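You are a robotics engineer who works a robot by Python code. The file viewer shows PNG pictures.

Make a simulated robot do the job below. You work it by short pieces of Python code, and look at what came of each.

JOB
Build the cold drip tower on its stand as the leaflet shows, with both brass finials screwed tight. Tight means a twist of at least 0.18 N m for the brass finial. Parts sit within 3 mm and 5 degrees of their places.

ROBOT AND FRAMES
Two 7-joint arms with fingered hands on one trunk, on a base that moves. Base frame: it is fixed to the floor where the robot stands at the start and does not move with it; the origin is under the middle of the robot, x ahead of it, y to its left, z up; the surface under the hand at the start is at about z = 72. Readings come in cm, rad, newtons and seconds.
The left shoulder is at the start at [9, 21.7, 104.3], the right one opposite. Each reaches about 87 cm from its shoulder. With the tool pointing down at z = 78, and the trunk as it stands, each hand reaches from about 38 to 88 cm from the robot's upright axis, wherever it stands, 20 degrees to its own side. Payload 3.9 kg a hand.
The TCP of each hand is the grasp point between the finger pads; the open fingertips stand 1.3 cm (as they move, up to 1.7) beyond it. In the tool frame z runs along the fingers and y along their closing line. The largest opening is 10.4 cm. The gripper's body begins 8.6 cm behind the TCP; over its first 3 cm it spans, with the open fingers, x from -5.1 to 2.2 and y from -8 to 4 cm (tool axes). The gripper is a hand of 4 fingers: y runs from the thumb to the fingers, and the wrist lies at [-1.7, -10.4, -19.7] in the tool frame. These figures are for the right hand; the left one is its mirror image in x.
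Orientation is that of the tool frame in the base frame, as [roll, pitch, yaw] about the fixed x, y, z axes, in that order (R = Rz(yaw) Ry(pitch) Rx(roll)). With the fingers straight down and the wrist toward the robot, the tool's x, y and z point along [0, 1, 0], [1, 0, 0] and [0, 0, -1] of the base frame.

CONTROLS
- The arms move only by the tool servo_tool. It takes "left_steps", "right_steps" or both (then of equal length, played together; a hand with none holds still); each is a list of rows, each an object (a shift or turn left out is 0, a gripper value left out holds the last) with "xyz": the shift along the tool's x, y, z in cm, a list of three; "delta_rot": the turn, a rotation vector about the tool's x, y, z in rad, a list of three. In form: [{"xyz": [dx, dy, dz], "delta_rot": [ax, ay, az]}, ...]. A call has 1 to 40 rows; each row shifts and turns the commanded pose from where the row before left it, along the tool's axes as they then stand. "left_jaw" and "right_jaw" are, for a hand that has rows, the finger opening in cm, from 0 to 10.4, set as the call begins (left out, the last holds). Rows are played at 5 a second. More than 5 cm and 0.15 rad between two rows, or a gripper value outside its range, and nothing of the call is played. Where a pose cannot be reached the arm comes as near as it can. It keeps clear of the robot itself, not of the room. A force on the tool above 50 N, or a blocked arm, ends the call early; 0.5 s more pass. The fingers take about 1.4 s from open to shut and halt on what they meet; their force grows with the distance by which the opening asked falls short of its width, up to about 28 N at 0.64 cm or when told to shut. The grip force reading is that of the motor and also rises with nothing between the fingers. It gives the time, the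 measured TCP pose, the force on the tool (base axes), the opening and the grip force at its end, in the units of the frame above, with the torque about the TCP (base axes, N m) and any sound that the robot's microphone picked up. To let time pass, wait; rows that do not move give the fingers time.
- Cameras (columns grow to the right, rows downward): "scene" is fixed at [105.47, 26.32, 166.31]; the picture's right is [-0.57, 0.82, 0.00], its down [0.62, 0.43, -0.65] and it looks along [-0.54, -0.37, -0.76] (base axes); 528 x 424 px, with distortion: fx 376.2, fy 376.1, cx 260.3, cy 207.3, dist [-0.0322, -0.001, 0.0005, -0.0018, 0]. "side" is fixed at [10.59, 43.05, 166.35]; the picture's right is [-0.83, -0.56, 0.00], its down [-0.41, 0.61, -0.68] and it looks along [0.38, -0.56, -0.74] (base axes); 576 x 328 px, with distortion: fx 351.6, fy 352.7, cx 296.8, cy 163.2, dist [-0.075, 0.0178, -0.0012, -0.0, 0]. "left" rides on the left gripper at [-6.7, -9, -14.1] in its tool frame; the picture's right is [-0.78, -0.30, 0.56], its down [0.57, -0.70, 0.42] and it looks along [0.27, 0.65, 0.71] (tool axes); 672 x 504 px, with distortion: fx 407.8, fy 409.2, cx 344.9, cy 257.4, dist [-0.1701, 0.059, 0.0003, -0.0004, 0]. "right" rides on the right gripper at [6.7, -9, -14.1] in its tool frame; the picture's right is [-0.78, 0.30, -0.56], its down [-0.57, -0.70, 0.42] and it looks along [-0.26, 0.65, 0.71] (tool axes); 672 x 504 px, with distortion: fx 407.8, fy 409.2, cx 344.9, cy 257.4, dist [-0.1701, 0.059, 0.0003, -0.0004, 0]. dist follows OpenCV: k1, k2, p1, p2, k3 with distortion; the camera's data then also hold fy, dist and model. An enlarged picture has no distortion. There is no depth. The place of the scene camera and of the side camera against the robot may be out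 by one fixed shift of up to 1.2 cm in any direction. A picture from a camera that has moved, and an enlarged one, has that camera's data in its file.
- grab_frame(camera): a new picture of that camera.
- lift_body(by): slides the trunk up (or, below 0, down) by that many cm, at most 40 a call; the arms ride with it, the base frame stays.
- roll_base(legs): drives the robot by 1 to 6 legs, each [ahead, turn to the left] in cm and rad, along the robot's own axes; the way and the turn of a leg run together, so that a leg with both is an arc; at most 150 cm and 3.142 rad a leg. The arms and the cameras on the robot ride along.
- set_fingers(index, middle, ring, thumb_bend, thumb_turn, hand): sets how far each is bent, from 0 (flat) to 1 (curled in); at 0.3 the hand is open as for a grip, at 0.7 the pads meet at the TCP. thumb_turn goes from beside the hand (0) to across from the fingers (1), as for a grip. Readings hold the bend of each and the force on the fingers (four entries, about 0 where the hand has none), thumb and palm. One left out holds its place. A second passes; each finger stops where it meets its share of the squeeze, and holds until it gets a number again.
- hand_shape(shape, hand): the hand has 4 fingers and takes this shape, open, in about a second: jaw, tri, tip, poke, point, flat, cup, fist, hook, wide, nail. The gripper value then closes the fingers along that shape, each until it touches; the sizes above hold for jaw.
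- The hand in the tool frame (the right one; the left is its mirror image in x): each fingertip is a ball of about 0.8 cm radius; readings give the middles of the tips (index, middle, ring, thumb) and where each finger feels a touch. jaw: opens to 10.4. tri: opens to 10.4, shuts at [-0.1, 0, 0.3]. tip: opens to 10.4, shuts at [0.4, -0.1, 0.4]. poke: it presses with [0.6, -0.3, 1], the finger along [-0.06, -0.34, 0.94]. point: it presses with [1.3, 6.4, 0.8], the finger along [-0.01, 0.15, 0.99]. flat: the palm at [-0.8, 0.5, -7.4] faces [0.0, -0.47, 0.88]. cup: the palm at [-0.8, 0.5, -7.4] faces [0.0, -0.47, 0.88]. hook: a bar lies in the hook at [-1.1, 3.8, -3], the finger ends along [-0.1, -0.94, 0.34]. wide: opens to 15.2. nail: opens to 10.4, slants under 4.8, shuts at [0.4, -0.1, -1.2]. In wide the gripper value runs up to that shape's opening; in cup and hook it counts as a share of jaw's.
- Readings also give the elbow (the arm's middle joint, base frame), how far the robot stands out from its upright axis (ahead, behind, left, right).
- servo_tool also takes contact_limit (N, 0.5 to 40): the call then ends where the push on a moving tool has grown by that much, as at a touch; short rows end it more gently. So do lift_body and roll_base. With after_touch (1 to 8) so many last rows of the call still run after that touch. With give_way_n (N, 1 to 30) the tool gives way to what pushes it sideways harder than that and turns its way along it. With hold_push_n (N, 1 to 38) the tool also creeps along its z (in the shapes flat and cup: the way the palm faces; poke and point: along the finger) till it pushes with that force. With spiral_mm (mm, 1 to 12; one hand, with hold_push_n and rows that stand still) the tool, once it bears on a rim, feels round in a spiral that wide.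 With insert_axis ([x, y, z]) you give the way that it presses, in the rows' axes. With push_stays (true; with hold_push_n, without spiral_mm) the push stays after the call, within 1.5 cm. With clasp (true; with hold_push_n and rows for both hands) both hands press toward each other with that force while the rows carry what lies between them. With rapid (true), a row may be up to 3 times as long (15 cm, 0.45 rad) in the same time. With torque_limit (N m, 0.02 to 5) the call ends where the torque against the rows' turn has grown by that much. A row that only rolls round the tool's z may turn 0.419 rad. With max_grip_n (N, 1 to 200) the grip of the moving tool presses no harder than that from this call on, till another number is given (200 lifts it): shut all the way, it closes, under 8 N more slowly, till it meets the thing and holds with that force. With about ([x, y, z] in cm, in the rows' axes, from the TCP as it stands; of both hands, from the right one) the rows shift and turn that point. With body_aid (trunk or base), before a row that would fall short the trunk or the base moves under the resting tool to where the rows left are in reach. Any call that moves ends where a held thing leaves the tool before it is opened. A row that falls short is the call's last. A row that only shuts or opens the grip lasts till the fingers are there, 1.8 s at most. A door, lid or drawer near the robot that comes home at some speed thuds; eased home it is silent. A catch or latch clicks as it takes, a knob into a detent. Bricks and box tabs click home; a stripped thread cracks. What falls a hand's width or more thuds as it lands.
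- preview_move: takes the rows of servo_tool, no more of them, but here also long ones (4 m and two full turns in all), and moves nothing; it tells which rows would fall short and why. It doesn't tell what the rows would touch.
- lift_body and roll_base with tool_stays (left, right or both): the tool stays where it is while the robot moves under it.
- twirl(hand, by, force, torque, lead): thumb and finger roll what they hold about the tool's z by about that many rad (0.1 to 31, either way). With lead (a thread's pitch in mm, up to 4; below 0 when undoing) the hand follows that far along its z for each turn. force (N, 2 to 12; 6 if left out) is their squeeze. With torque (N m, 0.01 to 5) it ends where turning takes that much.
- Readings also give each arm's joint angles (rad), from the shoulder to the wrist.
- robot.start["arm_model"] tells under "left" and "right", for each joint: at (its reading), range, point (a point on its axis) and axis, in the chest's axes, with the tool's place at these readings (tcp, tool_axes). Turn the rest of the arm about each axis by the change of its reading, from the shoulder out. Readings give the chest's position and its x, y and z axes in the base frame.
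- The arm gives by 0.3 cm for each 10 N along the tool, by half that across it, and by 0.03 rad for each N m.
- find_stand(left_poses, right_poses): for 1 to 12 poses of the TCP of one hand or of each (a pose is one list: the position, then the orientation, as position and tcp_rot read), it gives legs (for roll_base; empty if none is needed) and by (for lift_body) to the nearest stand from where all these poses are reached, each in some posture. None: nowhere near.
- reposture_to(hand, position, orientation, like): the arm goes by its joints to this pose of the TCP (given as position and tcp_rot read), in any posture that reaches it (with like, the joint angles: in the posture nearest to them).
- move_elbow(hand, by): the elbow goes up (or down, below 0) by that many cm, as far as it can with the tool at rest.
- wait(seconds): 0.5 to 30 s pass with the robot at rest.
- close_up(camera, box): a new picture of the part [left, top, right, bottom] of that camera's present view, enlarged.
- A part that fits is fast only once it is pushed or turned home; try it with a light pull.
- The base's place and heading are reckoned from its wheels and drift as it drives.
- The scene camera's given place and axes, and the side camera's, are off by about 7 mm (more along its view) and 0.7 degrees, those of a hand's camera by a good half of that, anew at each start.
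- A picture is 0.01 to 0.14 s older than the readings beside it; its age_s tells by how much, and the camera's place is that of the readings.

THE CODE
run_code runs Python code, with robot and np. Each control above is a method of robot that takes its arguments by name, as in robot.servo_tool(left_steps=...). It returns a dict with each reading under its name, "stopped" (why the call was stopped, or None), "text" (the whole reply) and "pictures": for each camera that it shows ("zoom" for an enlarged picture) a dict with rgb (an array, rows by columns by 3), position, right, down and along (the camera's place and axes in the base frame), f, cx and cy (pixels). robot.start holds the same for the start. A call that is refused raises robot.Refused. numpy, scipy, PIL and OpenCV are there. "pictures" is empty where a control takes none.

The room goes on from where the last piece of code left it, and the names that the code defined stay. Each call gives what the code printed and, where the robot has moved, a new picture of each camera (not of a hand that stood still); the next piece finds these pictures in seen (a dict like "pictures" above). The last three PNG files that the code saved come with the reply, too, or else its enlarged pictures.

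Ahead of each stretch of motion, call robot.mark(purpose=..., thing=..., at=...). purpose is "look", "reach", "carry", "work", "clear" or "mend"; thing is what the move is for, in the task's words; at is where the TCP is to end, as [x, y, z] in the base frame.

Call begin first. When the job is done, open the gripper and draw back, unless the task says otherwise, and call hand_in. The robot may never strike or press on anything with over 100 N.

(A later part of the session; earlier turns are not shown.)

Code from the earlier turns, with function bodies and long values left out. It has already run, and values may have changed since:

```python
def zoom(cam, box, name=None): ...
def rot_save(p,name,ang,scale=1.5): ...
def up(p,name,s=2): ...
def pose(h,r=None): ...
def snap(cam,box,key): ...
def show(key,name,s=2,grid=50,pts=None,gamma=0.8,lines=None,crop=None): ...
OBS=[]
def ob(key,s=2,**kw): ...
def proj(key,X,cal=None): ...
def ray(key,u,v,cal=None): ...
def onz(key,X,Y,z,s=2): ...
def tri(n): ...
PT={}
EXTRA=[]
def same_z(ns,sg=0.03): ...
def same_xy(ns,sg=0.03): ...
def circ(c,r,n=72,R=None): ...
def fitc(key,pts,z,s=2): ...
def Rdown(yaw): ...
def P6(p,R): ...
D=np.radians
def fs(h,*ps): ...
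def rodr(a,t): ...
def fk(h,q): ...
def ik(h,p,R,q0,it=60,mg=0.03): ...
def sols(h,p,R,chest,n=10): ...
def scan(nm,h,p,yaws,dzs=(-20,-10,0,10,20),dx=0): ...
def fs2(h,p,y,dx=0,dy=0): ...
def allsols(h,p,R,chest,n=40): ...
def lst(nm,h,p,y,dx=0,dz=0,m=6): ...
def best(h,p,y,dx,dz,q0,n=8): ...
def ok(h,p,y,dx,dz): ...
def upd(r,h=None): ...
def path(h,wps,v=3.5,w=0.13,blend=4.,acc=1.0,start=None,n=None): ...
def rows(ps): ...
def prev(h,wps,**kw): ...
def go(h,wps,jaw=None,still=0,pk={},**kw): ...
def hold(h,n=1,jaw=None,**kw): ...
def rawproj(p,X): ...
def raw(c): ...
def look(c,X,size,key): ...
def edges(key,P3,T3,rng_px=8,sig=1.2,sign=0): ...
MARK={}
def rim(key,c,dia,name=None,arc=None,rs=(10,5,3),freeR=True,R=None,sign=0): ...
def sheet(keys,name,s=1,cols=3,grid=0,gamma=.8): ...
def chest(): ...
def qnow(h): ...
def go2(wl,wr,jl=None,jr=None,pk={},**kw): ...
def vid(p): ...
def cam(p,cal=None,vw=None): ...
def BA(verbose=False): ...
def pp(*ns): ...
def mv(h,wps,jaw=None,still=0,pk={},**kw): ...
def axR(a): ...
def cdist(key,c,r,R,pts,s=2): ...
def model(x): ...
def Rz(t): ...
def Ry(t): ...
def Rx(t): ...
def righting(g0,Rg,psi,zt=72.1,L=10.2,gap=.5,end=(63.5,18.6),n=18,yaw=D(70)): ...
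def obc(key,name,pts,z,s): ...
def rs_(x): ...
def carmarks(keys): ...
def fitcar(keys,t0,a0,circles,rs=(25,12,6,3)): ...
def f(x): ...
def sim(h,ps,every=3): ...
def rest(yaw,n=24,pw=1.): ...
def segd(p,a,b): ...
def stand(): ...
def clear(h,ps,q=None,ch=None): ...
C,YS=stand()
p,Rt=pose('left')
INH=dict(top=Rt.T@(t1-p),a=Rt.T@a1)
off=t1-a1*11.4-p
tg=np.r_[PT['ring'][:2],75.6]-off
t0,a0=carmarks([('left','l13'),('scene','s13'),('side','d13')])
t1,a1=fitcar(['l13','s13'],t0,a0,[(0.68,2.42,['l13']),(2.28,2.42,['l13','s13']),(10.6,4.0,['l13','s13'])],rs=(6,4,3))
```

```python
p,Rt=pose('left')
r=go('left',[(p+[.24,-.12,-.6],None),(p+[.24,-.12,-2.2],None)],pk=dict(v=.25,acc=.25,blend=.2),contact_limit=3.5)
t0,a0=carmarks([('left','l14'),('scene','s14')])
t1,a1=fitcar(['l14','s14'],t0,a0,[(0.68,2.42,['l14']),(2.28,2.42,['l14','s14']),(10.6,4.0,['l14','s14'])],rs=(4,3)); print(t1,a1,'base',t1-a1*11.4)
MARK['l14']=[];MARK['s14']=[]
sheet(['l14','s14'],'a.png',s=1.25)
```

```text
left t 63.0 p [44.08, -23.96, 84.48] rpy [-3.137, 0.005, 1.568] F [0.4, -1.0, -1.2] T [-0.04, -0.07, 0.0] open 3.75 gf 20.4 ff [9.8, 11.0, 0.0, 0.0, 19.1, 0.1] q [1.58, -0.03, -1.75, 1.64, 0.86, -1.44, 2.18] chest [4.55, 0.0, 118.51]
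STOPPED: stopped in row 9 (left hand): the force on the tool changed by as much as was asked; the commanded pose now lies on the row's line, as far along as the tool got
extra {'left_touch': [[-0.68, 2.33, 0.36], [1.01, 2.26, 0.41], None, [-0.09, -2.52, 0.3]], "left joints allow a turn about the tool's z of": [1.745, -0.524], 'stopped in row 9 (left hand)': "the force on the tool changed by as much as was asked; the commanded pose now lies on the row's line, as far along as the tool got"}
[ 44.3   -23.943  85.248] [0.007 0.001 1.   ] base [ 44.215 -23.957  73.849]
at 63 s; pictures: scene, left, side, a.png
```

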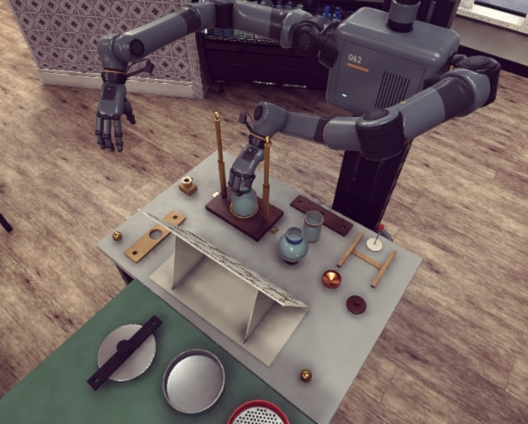

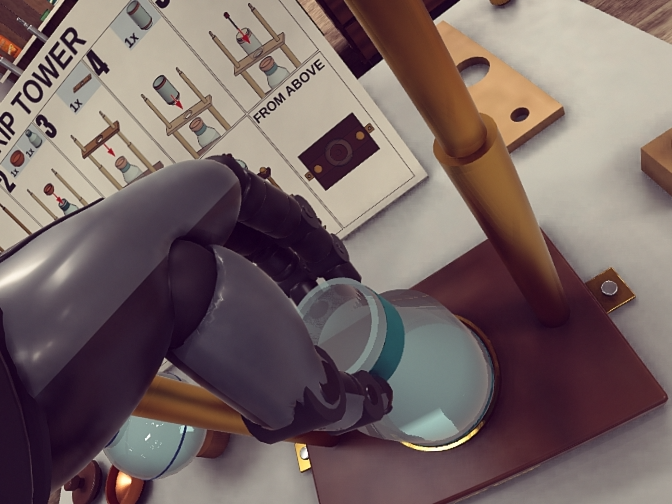

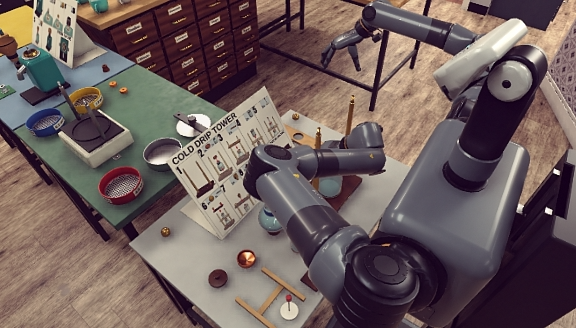

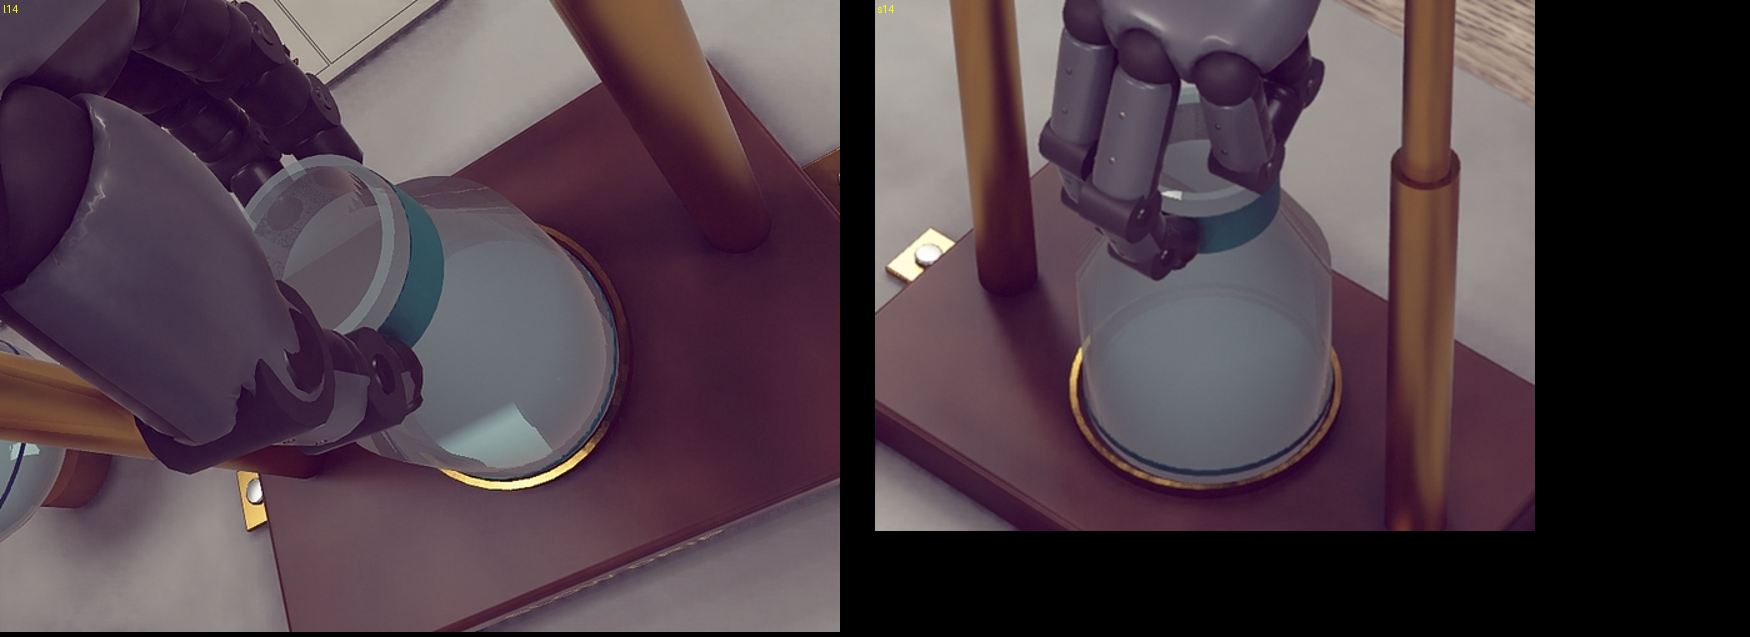

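```python
robot.mark(purpose='clear',thing='carafe',at=[44.2,-24.0,112.0])
r=hold('left',3,jaw=7.4)
p,Rt=pose('left'); F=PT['fuTop']
robot.mark(purpose='reach',thing='funnel',at=[float(F[0]),float(F[1]),73.8])
wps=[(p+[0,0,6],Rdown(0)),((44.3,-24,113),None),((48,2,113),None),((F[0],F[1],92),None),((F[0],F[1],78.5),None)]
print(len(path('left',wps,v=3,acc=.4)))
r=mv('left',wps,pk=dict(v=3,acc=.4))
look('left',F,8,'l15_fu'); rim('l15_fu',F,5.38,rs=(12,6,3))
look('left',PT['lidTop'],7,'l15_lid'); look('scene',np.r_[C[:2],80],16,'s15'); look('side',np.r_[C[:2],80],16,'d15')
for k in['s15','d15']: rim(k,np.r_[C[:2],85.3],4.8,rs=(6,3))
sheet(['l15_fu','l15_lid','s15','d15'],'a.png',s=1.0,cols=2)
```

```text
left t 64.8 p [44.03, -24.05, 84.49] rpy [-3.137, 0.005, 1.568] F [0.2, 0.0, -0.1] T [-0.03, -0.01, -0.01] open 7.49 gf 0.1 ff [0.0, 0.0, 0.0, 0.1, 0.0, 0.0] q [1.58, -0.04, -1.75, 1.64, 0.86, -1.44, 2.18] chest [4.53, 0.02, 118.51]
extra {'left_mean force': [0.5, -0.11, 0.15], 'right_mean force': [-0.04, 0.03, 0.12], "left joints allow a turn about the tool's z of": [1.745, -0.524]}
39
left t 72.9 p [50.86, 11.65, 78.58] rpy [-3.14, -0.003, 1.571] F [-0.2, -0.7, -0.5] T [0.0, -0.02, 0.0] open 7.48 gf 0.1 ff [0.0, 0.0, 0.1, 0.0, 0.1, 0.1] q [0.4, 0.94, -1.14, 2.17, 0.08, -1.26, 1.39] chest [4.53, 0.04, 118.49]
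extra {"left joints allow a turn about the tool's z of": [1.222, -1.047]}
l15_fu None [50.824 11.55  74.206] dia 5.365 inl 0.89
s15 None [ 44.018 -24.085  85.3  ] dia 4.796 inl 0.91
d15 None [ 44.25  -24.007  85.3  ] dia 4.484 inl 0.69
at 73 s; pictures: scene, left, side, a.png
```

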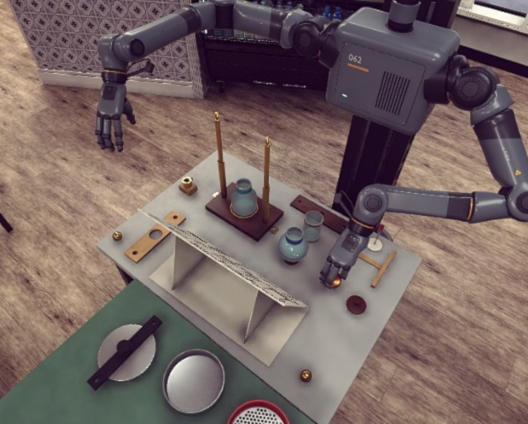

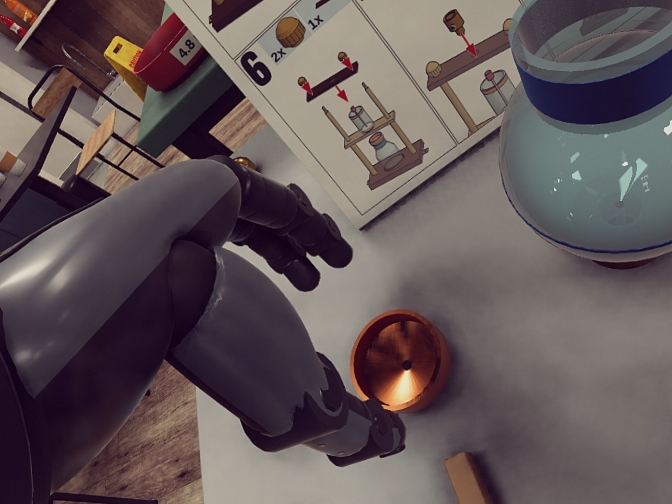

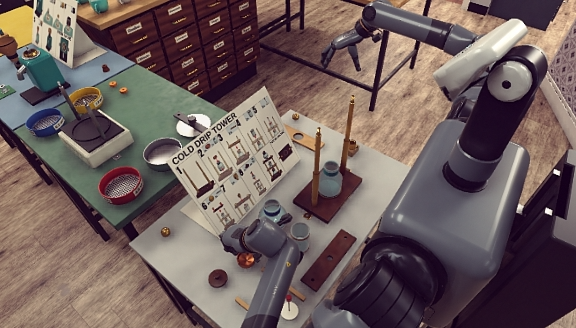

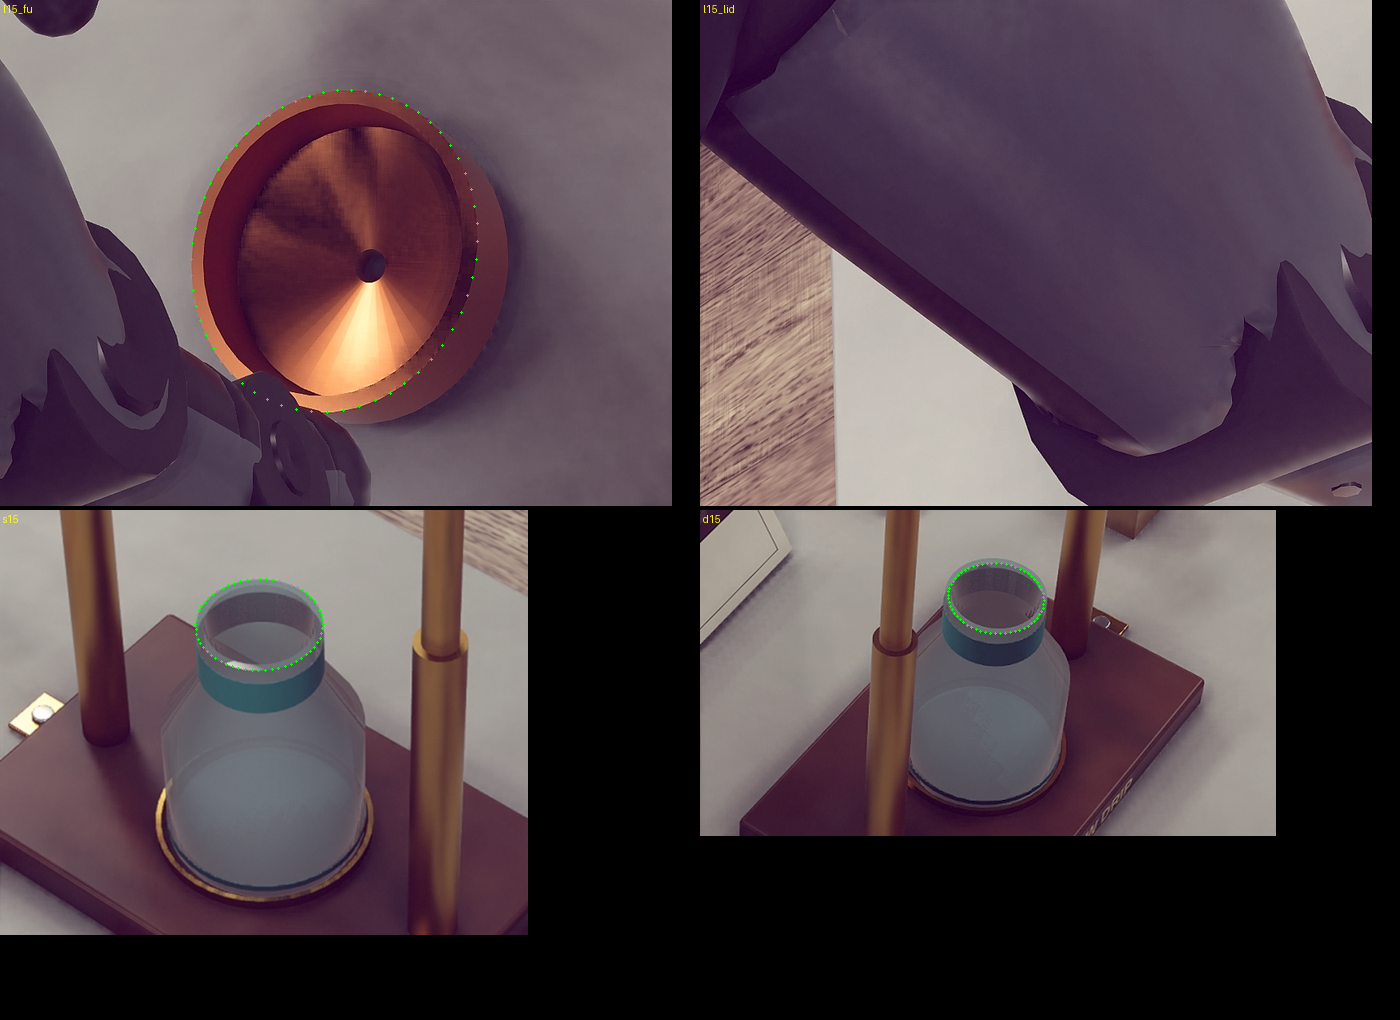

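```python
rim('s15',np.array([44.018,-24.085,85.3]),4.8,'caTop2',rs=(3,)); ob('d15',s=1,caTop2=(296,87.5)); print('carafe top',tri('caTop2')); PT['caTop2']=tri('caTop2')
c,_=rim('l15_fu',np.array([50.824,11.55,74.206]),5.37,'fuTop',rs=(3,))
r=mv('left',[((c[0]-.05,c[1],73.8),Rdown(0))],pk=dict(v=.5,acc=.3),contact_limit=2.5)
assert not r['stopped']
r=hold('left',1,jaw=0,max_grip_n=12)
p,Rt=pose('left'); look('left',c,9,'l16'); c2,_=rim('l16',c,5.37,rs=(10,5,3),freeR=False)
INH=dict(top=Rt.T@(c2-p),a=Rt.T@[0,0,1]); print(INH); look('scene',c,10,'s16'); sheet(['l16','s16'],'a.png')
```

```text
s15 caTop2 [ 44.019 -24.085  85.3  ] dia 4.793 inl 0.92
carafe top [ 44.2   -23.914  85.503]
l15_fu fuTop [50.824 11.55  74.206] dia 5.364 inl 0.90
left t 75.8 p [50.72, 11.52, 73.79] rpy [-3.14, -0.003, 1.571] F [0.1, 0.1, 0.1] T [0.01, -0.02, -0.02] open 7.45 gf 0.1 ff [0.1, 0.0, 0.0, 0.1, 0.0, 0.0] q [0.37, 0.88, -1.19, 2.04, -0.0, -1.17, 1.43] chest [4.47, 0.05, 118.49]
extra {"left joints allow a turn about the tool's z of": [1.222, -1.222]}
left t 77.5 p [50.73, 11.51, 73.8] rpy [-3.14, -0.003, 1.571] F [-0.1, -1.1, -0.5] T [-0.02, -0.02, 0.0] open 4.68 gf 11.8 ff [2.6, 3.0, 0.1, 0.0, 5.6, 0.1] q [0.37, 0.88, -1.19, 2.04, -0.0, -1.17, 1.43] chest [4.47, 0.05, 118.49]
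extra {'left_mean force': [0.07, 0.02, 0.31], 'left_touch': [[-0.69, 2.41, 0.39], [0.97, 2.51, 0.43], None, [0.16, -2.68, 0.37]], 'right_mean force': [0.15, -0.02, -0.1], "left joints allow a turn about the tool's z of": [1.222, -1.222]}
l16 None [50.638 11.497 74.206] dia 5.370 inl 0.47
{'top': array([-0.011, -0.093, -0.406]), 'a': array([ 0.003, -0.002, -1.   ])}
at 77 s; pictures: scene, left, side, a.png
```

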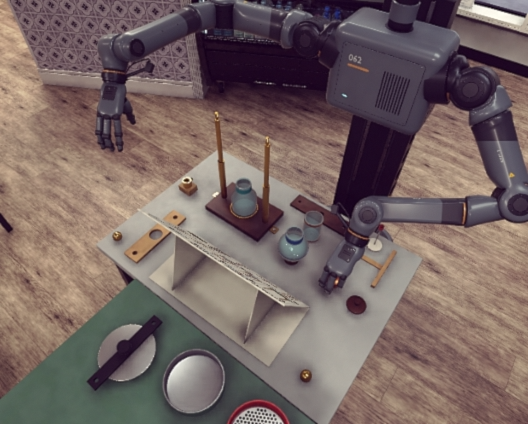

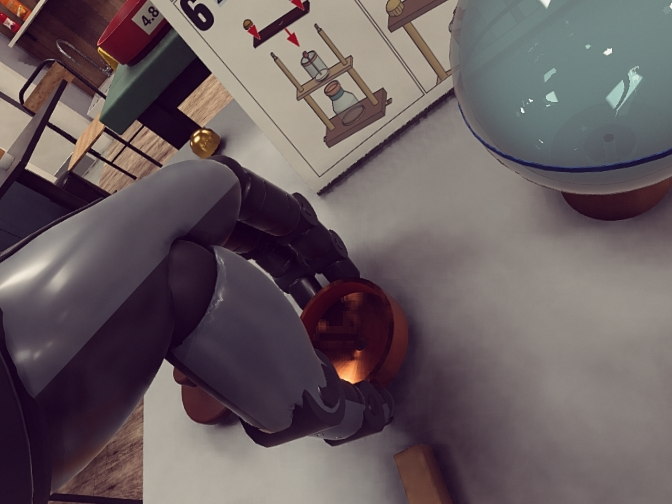

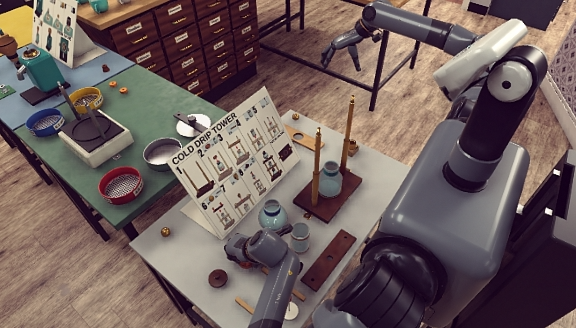

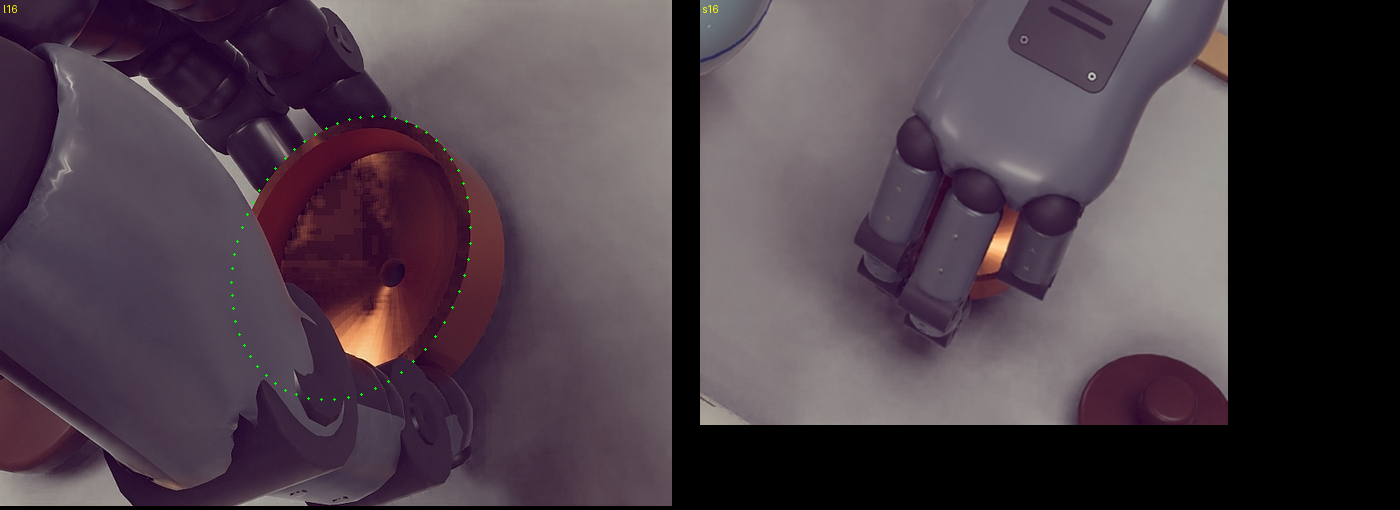

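```python
T=PT['caTop2']; robot.mark(purpose='carry',thing='funnel',at=[float(T[0]),float(T[1]),86.6])
tg=np.r_[T[:2]+[.1,0],88.8]
wps=[((50.7,11.5,92),Rdown(0)),((48,2,112.5),None),((tg[0],tg[1],112.5),None),(tg,None)]
r=mv('left',wps,pk=dict(v=3,acc=.35))
p,Rt=pose('left'); f0=p+Rt@INH['top']
for c_,k in[('left','l17'),('scene','s17')]:
    look(c_,f0-[0,0,2.5],10,k); rim(k,f0,5.37,rs=(8,4,3),freeR=False); rim(k,T-[0,0,2.28],4.84,rs=(8,4,3),freeR=False)
sheet(['l17','s17'],'a.png',s=1.25)
```

```text
left t 85.7 p [44.26, -23.6, 89.0] rpy [3.14, -0.001, 1.57] F [-0.4, -0.5, -0.1] T [0.0, -0.01, 0.01] open 4.42 gf 12.0 ff [5.4, 5.8, 0.0, 0.0, 11.0, 0.1] q [1.72, 0.02, -1.7, 1.72, 0.98, -1.44, 2.19] chest [4.45, -0.05, 118.4]
extra {'left_touch': [[-0.75, 2.41, 0.45], [0.94, 2.39, 0.41], None, [0.15, -2.75, 0.32]], "left joints allow a turn about the tool's z of": [1.571, -0.524]}
l17 None [ 44.316 -23.738  89.406] dia 5.370 inl 0.57
l17 None [ 44.178 -23.886  83.223] dia 4.840 inl 0.53
s17 None [ 44.264 -23.857  89.406] dia 5.370 inl 0.38
s17 None [ 44.181 -23.939  83.223] dia 4.840 inl 0.68
at 86 s; pictures: scene, left, side, a.png
```

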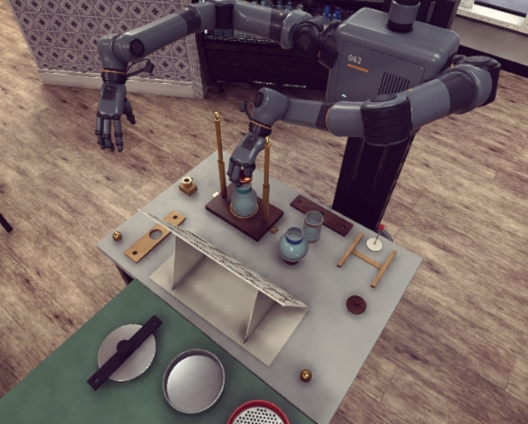

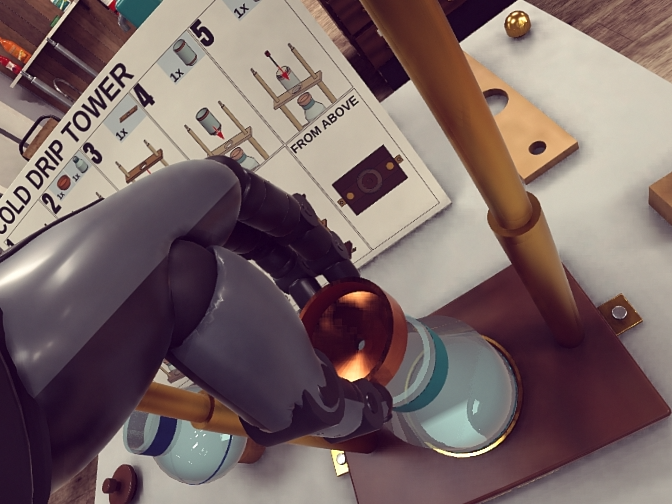

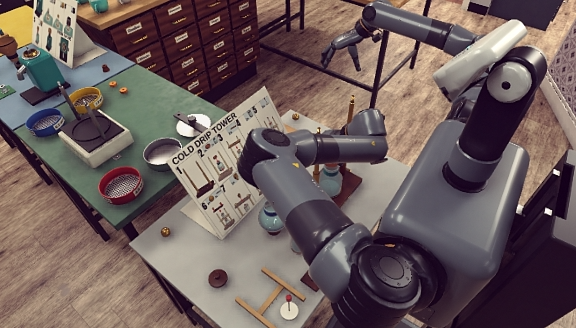

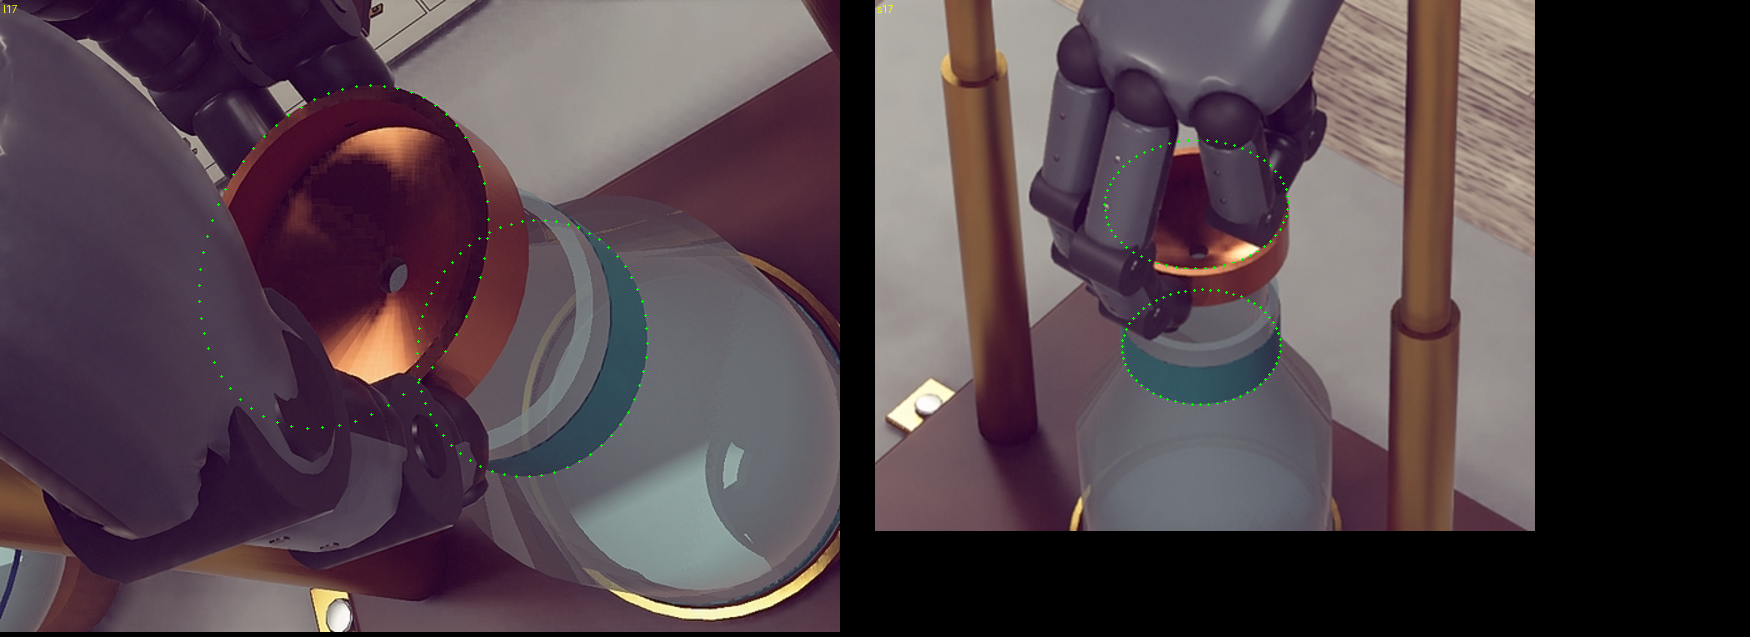

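```python
p,Rt=pose('left')
r=go('left',[(p+[-.15,-.18,-1.0],None),(p+[-.15,-.18,-3.0],None)],pk=dict(v=.3,acc=.3,blend=.2),contact_limit=2.5)
p,Rt=pose('left'); f0=p+Rt@INH['top']
for c_,k in[('left','l18'),('scene','s18')]:
    look(c_,f0-[0,0,1.5],9,k); rim(k,f0,5.37,rs=(8,4,3),freeR=False); rim(k,T-[0,0,2.28],4.84,rs=(8,4,3),freeR=False); MARK[k]=[]
sheet(['l18','s18'],'a.png',s=1.1)
```

```text
left t 88.4 p [44.09, -23.86, 86.42] rpy [3.14, -0.001, 1.57] F [0.3, 0.5, 0.6] T [-0.02, 0.0, 0.01] open 4.4 gf 11.7 ff [5.6, 6.1, 0.0, 0.1, 11.4, 0.0] q [1.68, -0.02, -1.74, 1.67, 0.94, -1.42, 2.21] chest [4.44, -0.03, 118.4]
STOPPED: stopped in row 11 (left hand): the force on the tool changed by as much as was asked; the commanded pose now lies on the row's line, as far along as the tool got
extra {'left_touch': [[-0.71, 2.4, 0.3], [1.0, 2.39, 0.39], None, [0.01, -2.75, 0.31]], "left joints allow a turn about the tool's z of": [1.571, -0.524], 'stopped in row 11 (left hand)': "the force on the tool changed by as much as was asked; the commanded pose now lies on the row's line, as far along as the tool got"}
l18 None [ 43.941 -23.928  86.826] dia 5.370 inl 0.20
l18 None [ 44.093 -24.051  83.223] dia 4.840 inl 0.41
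s18 None [ 44.227 -24.036  86.826] dia 5.370 inl 0.44
s18 None [ 44.196 -23.984  83.223] dia 4.840 inl 0.52
at 88 s; pictures: scene, left, side, a.png
```

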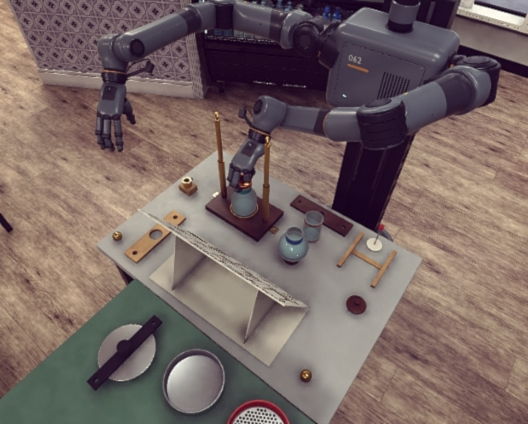

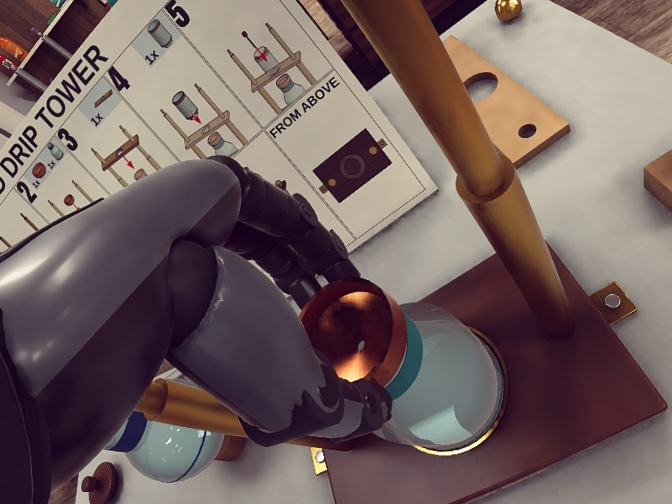

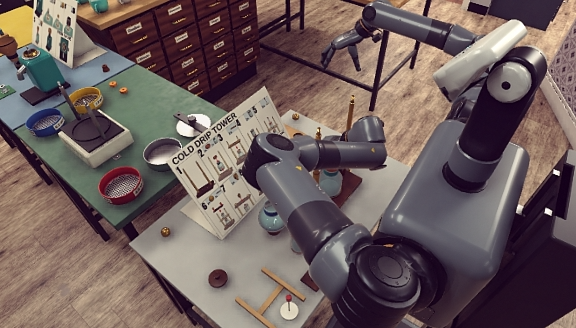

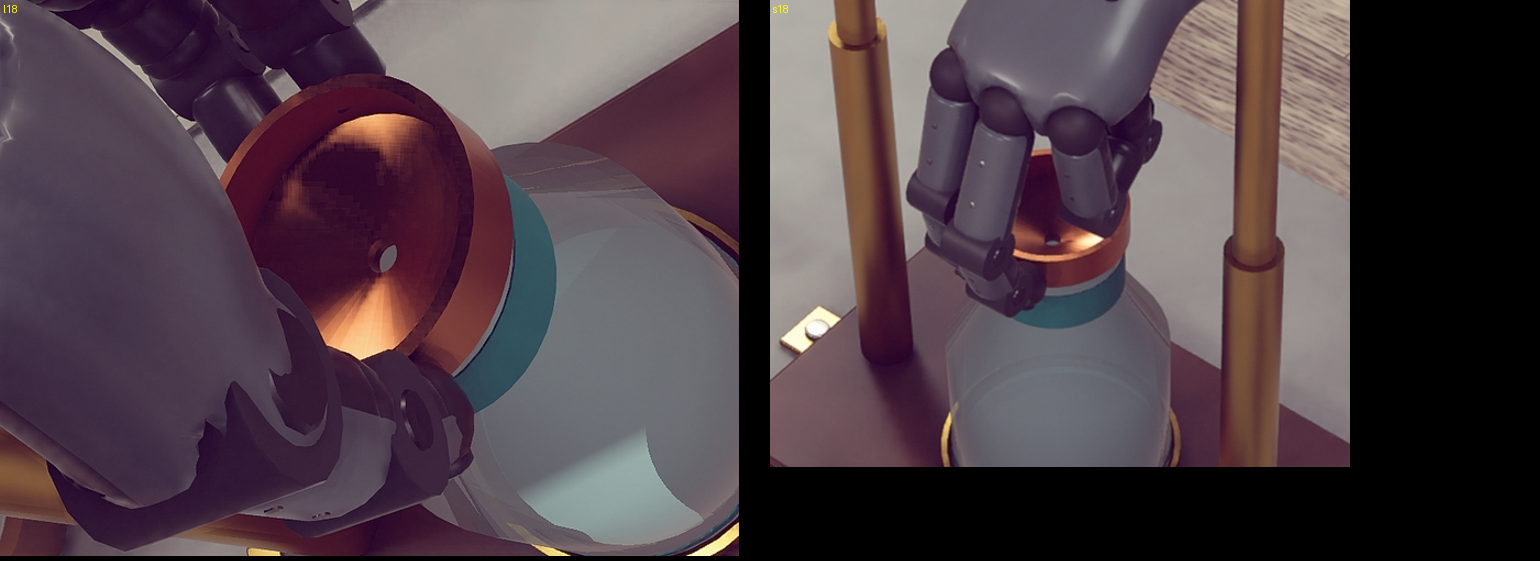

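```python
def mv2(wl,wr,jl=None,jr=None,pk={},**kw):
    n=max(len(path('left',wl,**pk)),len(path('right',wr,**pk)))-1
    t=robot.preview_move(left_steps=rows(path('left',wl,n=n,**pk)),right_steps=rows(path('right',wr,n=n,**pk)))['text']
    if not t.startswith('every row is in reach'): raise RuntimeError(t)
    return go2(wl,wr,jl,jr,pk,**kw)
d=PT['shF']-PT['shN']; ysh=np.arctan2(d[1],d[0])+np.pi/2; print(np.degrees(ysh))
G=PT['shC']-d/np.linalg.norm(d)*0.6
p,Rt=pose('left')
wl=[(p+[0,0,6],Rdown(0)),((44.2,-23.9,113),None),((43,-8,113.5),Rdown(D(-25))),((41,1,113),Rdown(D(-55)))]
wr=[((65,-43,99),Rdown(ysh))]
clear('left',path('left',wl,v=3)); clear('right',path('right',wr,v=3))
robot.mark(purpose='clear',thing='funnel',at=[41.0,1.0,113.0])
r=hold('left',3,jaw=7.4)
robot.mark(purpose='reach',thing='shelf',at=[float(G[0]),float(G[1]),73.4])
upd(robot.hand_shape(shape='tri',hand='right'),'right')
r=mv2(wl,wr,jl=7.8,jr=7.4,pk=dict(v=2.8,acc=.4))
```

```text
89.01422050850421
min link-axis to post 12.2 max err 1.12 min|q6| 1.41 max q step 0.54 end q [ 0.86  0.45 -0.36  2.51  1.17 -2.01  0.62] elbow [ 37.  30. 104.]
min link-axis to post 15.9 max err 0.01 min|q6| 1.05 max q step 0.1 end q [ 0.99  1.05 -0.47  0.91  1.79 -1.81 -1.48] elbow [ 33. -43. 115.]
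left t 90.1 p [44.11, -23.9, 86.41] rpy [3.14, -0.001, 1.57] F [0.5, -1.1, -0.8] T [0.0, 0.01, -0.03] open 7.48 gf 0.0 ff [0.0, 0.0, 0.0, 0.1, 0.0, 0.0] q [1.68, -0.02, -1.74, 1.67, 0.94, -1.42, 2.2] chest [4.44, -0.04, 118.41]
extra {'left_mean force': [0.13, -0.18, 0.33], 'right_mean force': [-0.19, 0.16, -0.02], "left joints allow a turn about the tool's z of": [1.571, -0.524]}
right t 91.0 p [59.03, -54.03, 99.97] rpy [3.141, 0.002, 2.01] F [1.2, -0.5, 0.7] T [0.01, 0.01, -0.01] open 10.38 gf 0.0 ff [0.1, 0.0, 0.0, 0.0, 0.0, 0.0] q [0.18, 1.62, -0.14, 1.52, 1.93, -1.02, -0.52] chest [4.44, -0.04, 118.41]
Traceback (most recent call last):
  File "code53", line 17, in <module>
    r=mv2(wl,wr,jl=7.8,jr=7.4,pk=dict(v=2.8,acc=.4))
  File "code53", line 5, in mv2
    if not t.startswith('every row is in reach'): raise RuntimeError(t)
                                                  ^^^^^^^^^^^^^^^^^^^^^
RuntimeError: left hand would fall short: row 23, 24, 26 (row 23: joint 4, 6 at its end (1 is at the shoulder); short by 1.4 cm and 0.07 rad; another posture of the arm reaches the last pose; with body_aid the robot looks for a place from which the rows are in reach)
left fingertips at the last pose, as now bent (base frame): [[42.6, -3.3, 112.6], [44.5, -2.1, 112.6], [43.0, 3.2, 118.3], [38.3, 4.7, 112.6]]
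right fingertips at the last pose, as now bent (base frame): [[63.9, -37.0, 98.7], [66.2, -37.0, 98.6], [68.0, -43.8, 103.9], [64.9, -49.0, 98.9]]
at 91 s; pictures: scene, left, side
```

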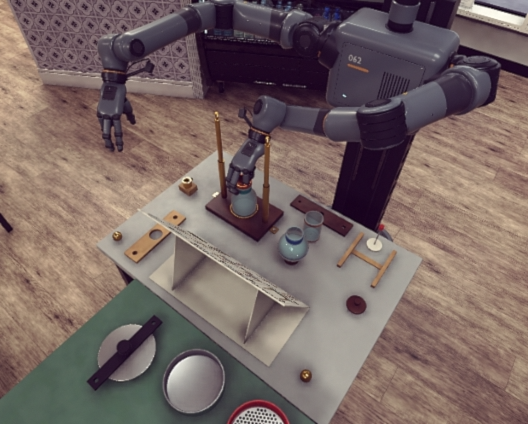

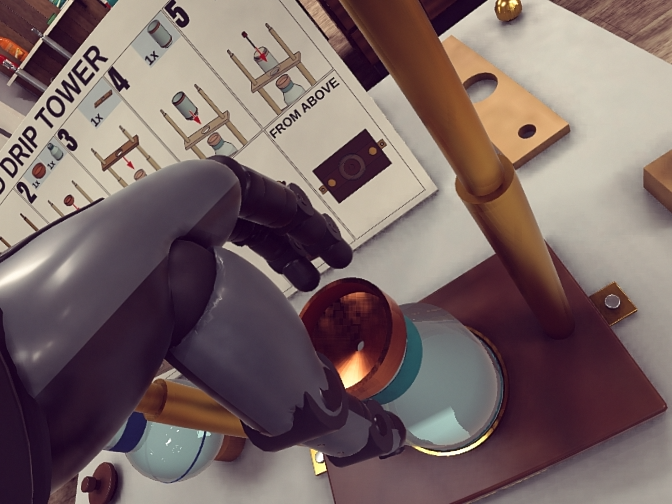

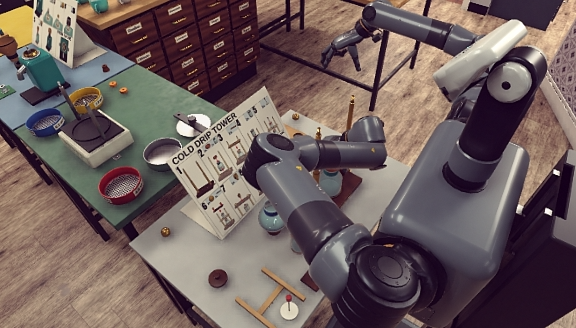

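```python
p,Rt=pose('left')
wl=[(p+[0,0,6],Rdown(0)),((44.2,-23.9,113),None),((45,-8,113.5),Rdown(D(-20))),((45,0,113),Rdown(D(-35)))]
clear('left',path('left',wl,v=3))
r=mv2(wl,wr,jl=7.8,jr=7.4,pk=dict(v=2.8,acc=.4))
for n,dia in [('shC',4.05),('shN',1.55),('shF',1.55)]:
    if look('right',PT[n],7,'r19_'+n) is not None: rim('r19_'+n,PT[n],dia,n,rs=(25,10,4))
look('scene',np.r_[C[:2],83],16,'s19'); look('side',np.r_[C[:2],83],16,'d19'); look('right',np.r_[C[:2],83],16,'r19'); 
sheet(['s19','d19','r19'],'a.png',s=.85)
```

```text
min link-axis to post 12.2 max err 0.02 min|q6| 1.4 max q step 0.17 end q [ 1.22  0.99 -0.72  2.51  1.28 -1.57  1.08] elbow [ 36.  40. 119.]
left t 96.5 p [44.95, -0.06, 113.03] rpy [3.139, 0.005, 0.966] F [0.5, 0.2, -0.8] T [0.0, 0.02, 0.02] open 7.82 gf 0.2 ff [0.1, 0.0, 0.0, 0.0, 0.0, 0.0] q [1.13, 0.89, -0.65, 2.51, 1.21, -1.68, 1.06] chest [4.52, 0.01, 118.5]
right t 96.5 p [64.97, -42.87, 99.17] rpy [3.141, -0.001, 3.124] F [-1.2, -0.3, 0.7] T [-0.02, 0.0, -0.01] open 7.2 gf 0.1 ff [0.0, 0.1, 0.0, 0.0, 0.1, 0.2] q [0.97, 1.05, -0.46, 0.93, 1.79, -1.81, -1.47] chest [4.52, 0.01, 118.5]
extra {"left joints allow a turn about the tool's z of": [4.014, -2.618], "right joints allow a turn about the tool's z of": [4.538, -0.349]}
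r19_shC shC [ 67.54  -40.178  73.049] dia 4.083 inl 0.88
r19_shN shN [ 59.071 -40.019  73.045] dia 1.550 inl 1.00
r19_shF shF [ 76.655 -40.633  73.057] dia 2.043 inl 0.12
at 97 s; pictures: scene, right, left, side, a.png
```

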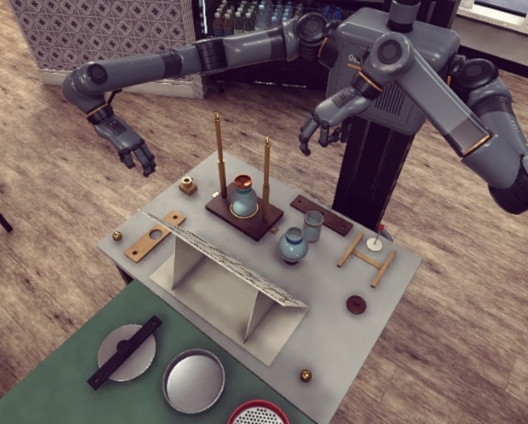

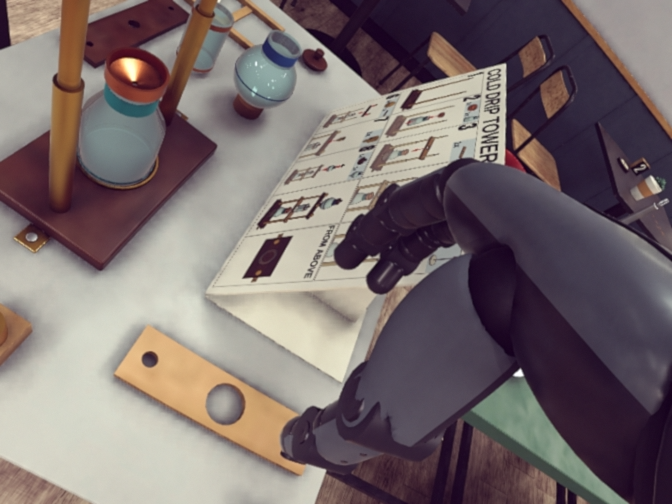

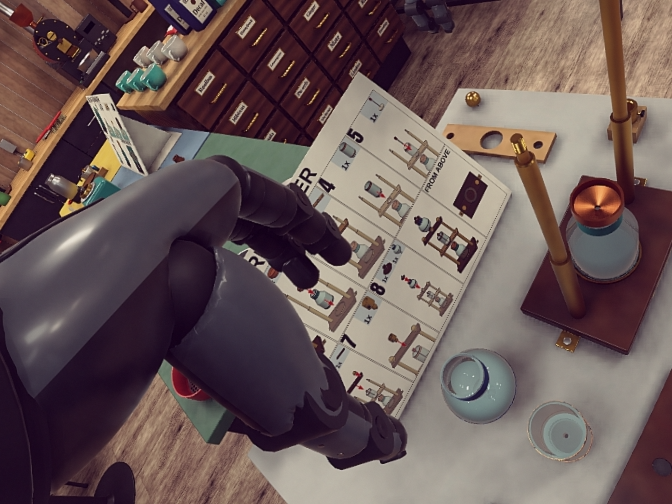

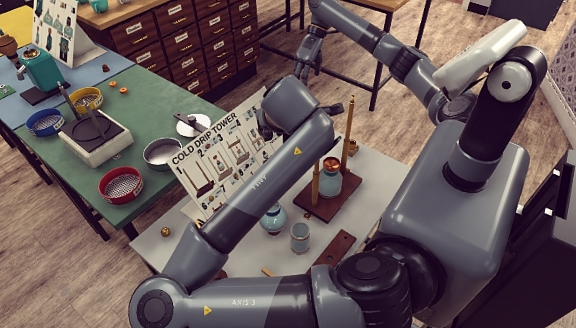

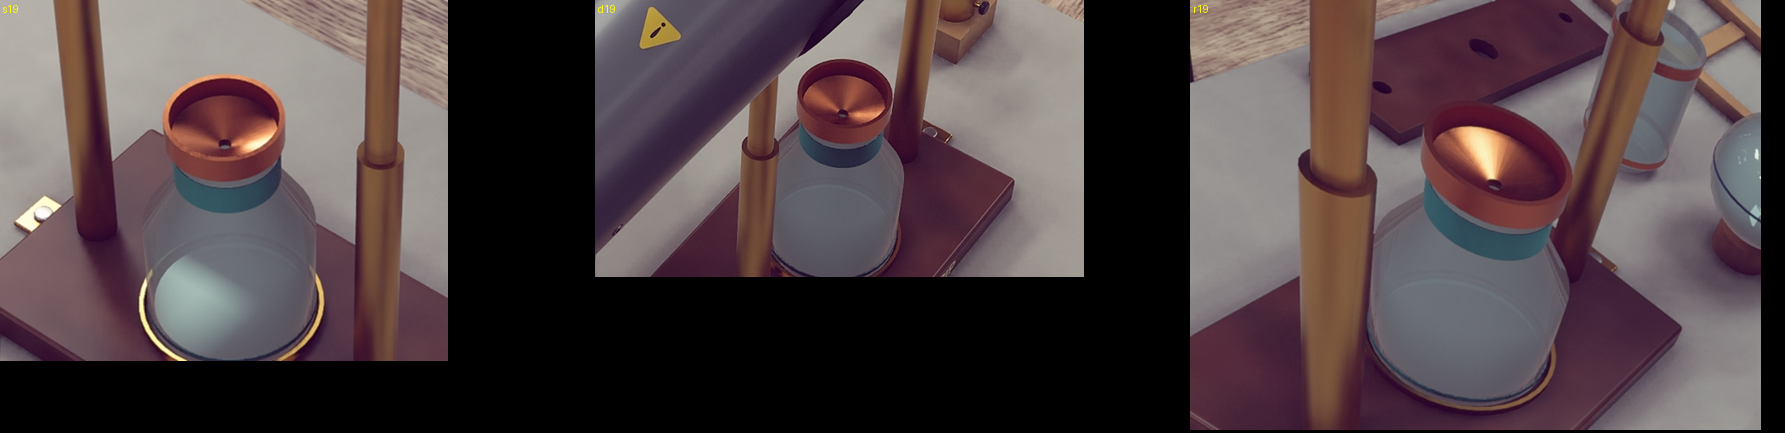

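```python
def drop(key,name=None): OBS[:]=[o for o in OBS if not(o[0]==key and (name is None or o[1]==name))]
drop('r19_shF')
for n,dia in [('shC',4.05),('shN',1.55),('shF',1.55)]:
    if look('left',PT[n],7,'l19_'+n) is not None: rim('l19_'+n,PT[n],dia,n,rs=(20,8,4))
for n,dia in [('tbR',1.0),('tbL',1.0)]:
    look('right',PT[n],5,'r19_'+n); rim('r19_'+n,PT[n],dia,n,rs=(20,8,4))
ks=[]
for c_,n,sz in[('right','scrR',4),('left','studL',4),('left','scrL',4),('left','chTop',9),('left','glTop',9),('right','glTop',9)]:
    k=c_[0]+'19_'+n; look(c_,PT[n],sz,k); MARK[k]=[proj(k,PT[n])]; ks.append(k)
sheet(ks,'a.png',s=.85); sheet(['r19_tbR','r19_tbL','l19_shN'],'b.png',s=.5)
```

```text
l19_shC shC [ 68.057 -40.571  73.049] dia 4.103 inl 1.00
l19_shN shN [ 59.555 -40.418  73.045] dia 1.560 inl 1.00
l19_shF shF [ 76.54  -40.696  73.057] dia 1.563 inl 1.00
r19_tbR tbR [ 30.22  -10.891  73.059] dia 0.945 inl 1.00
r19_tbL tbL [31.226  6.099 73.074] dia 0.932 inl 1.00
at 97 s; pictures: a.png, b.png
```

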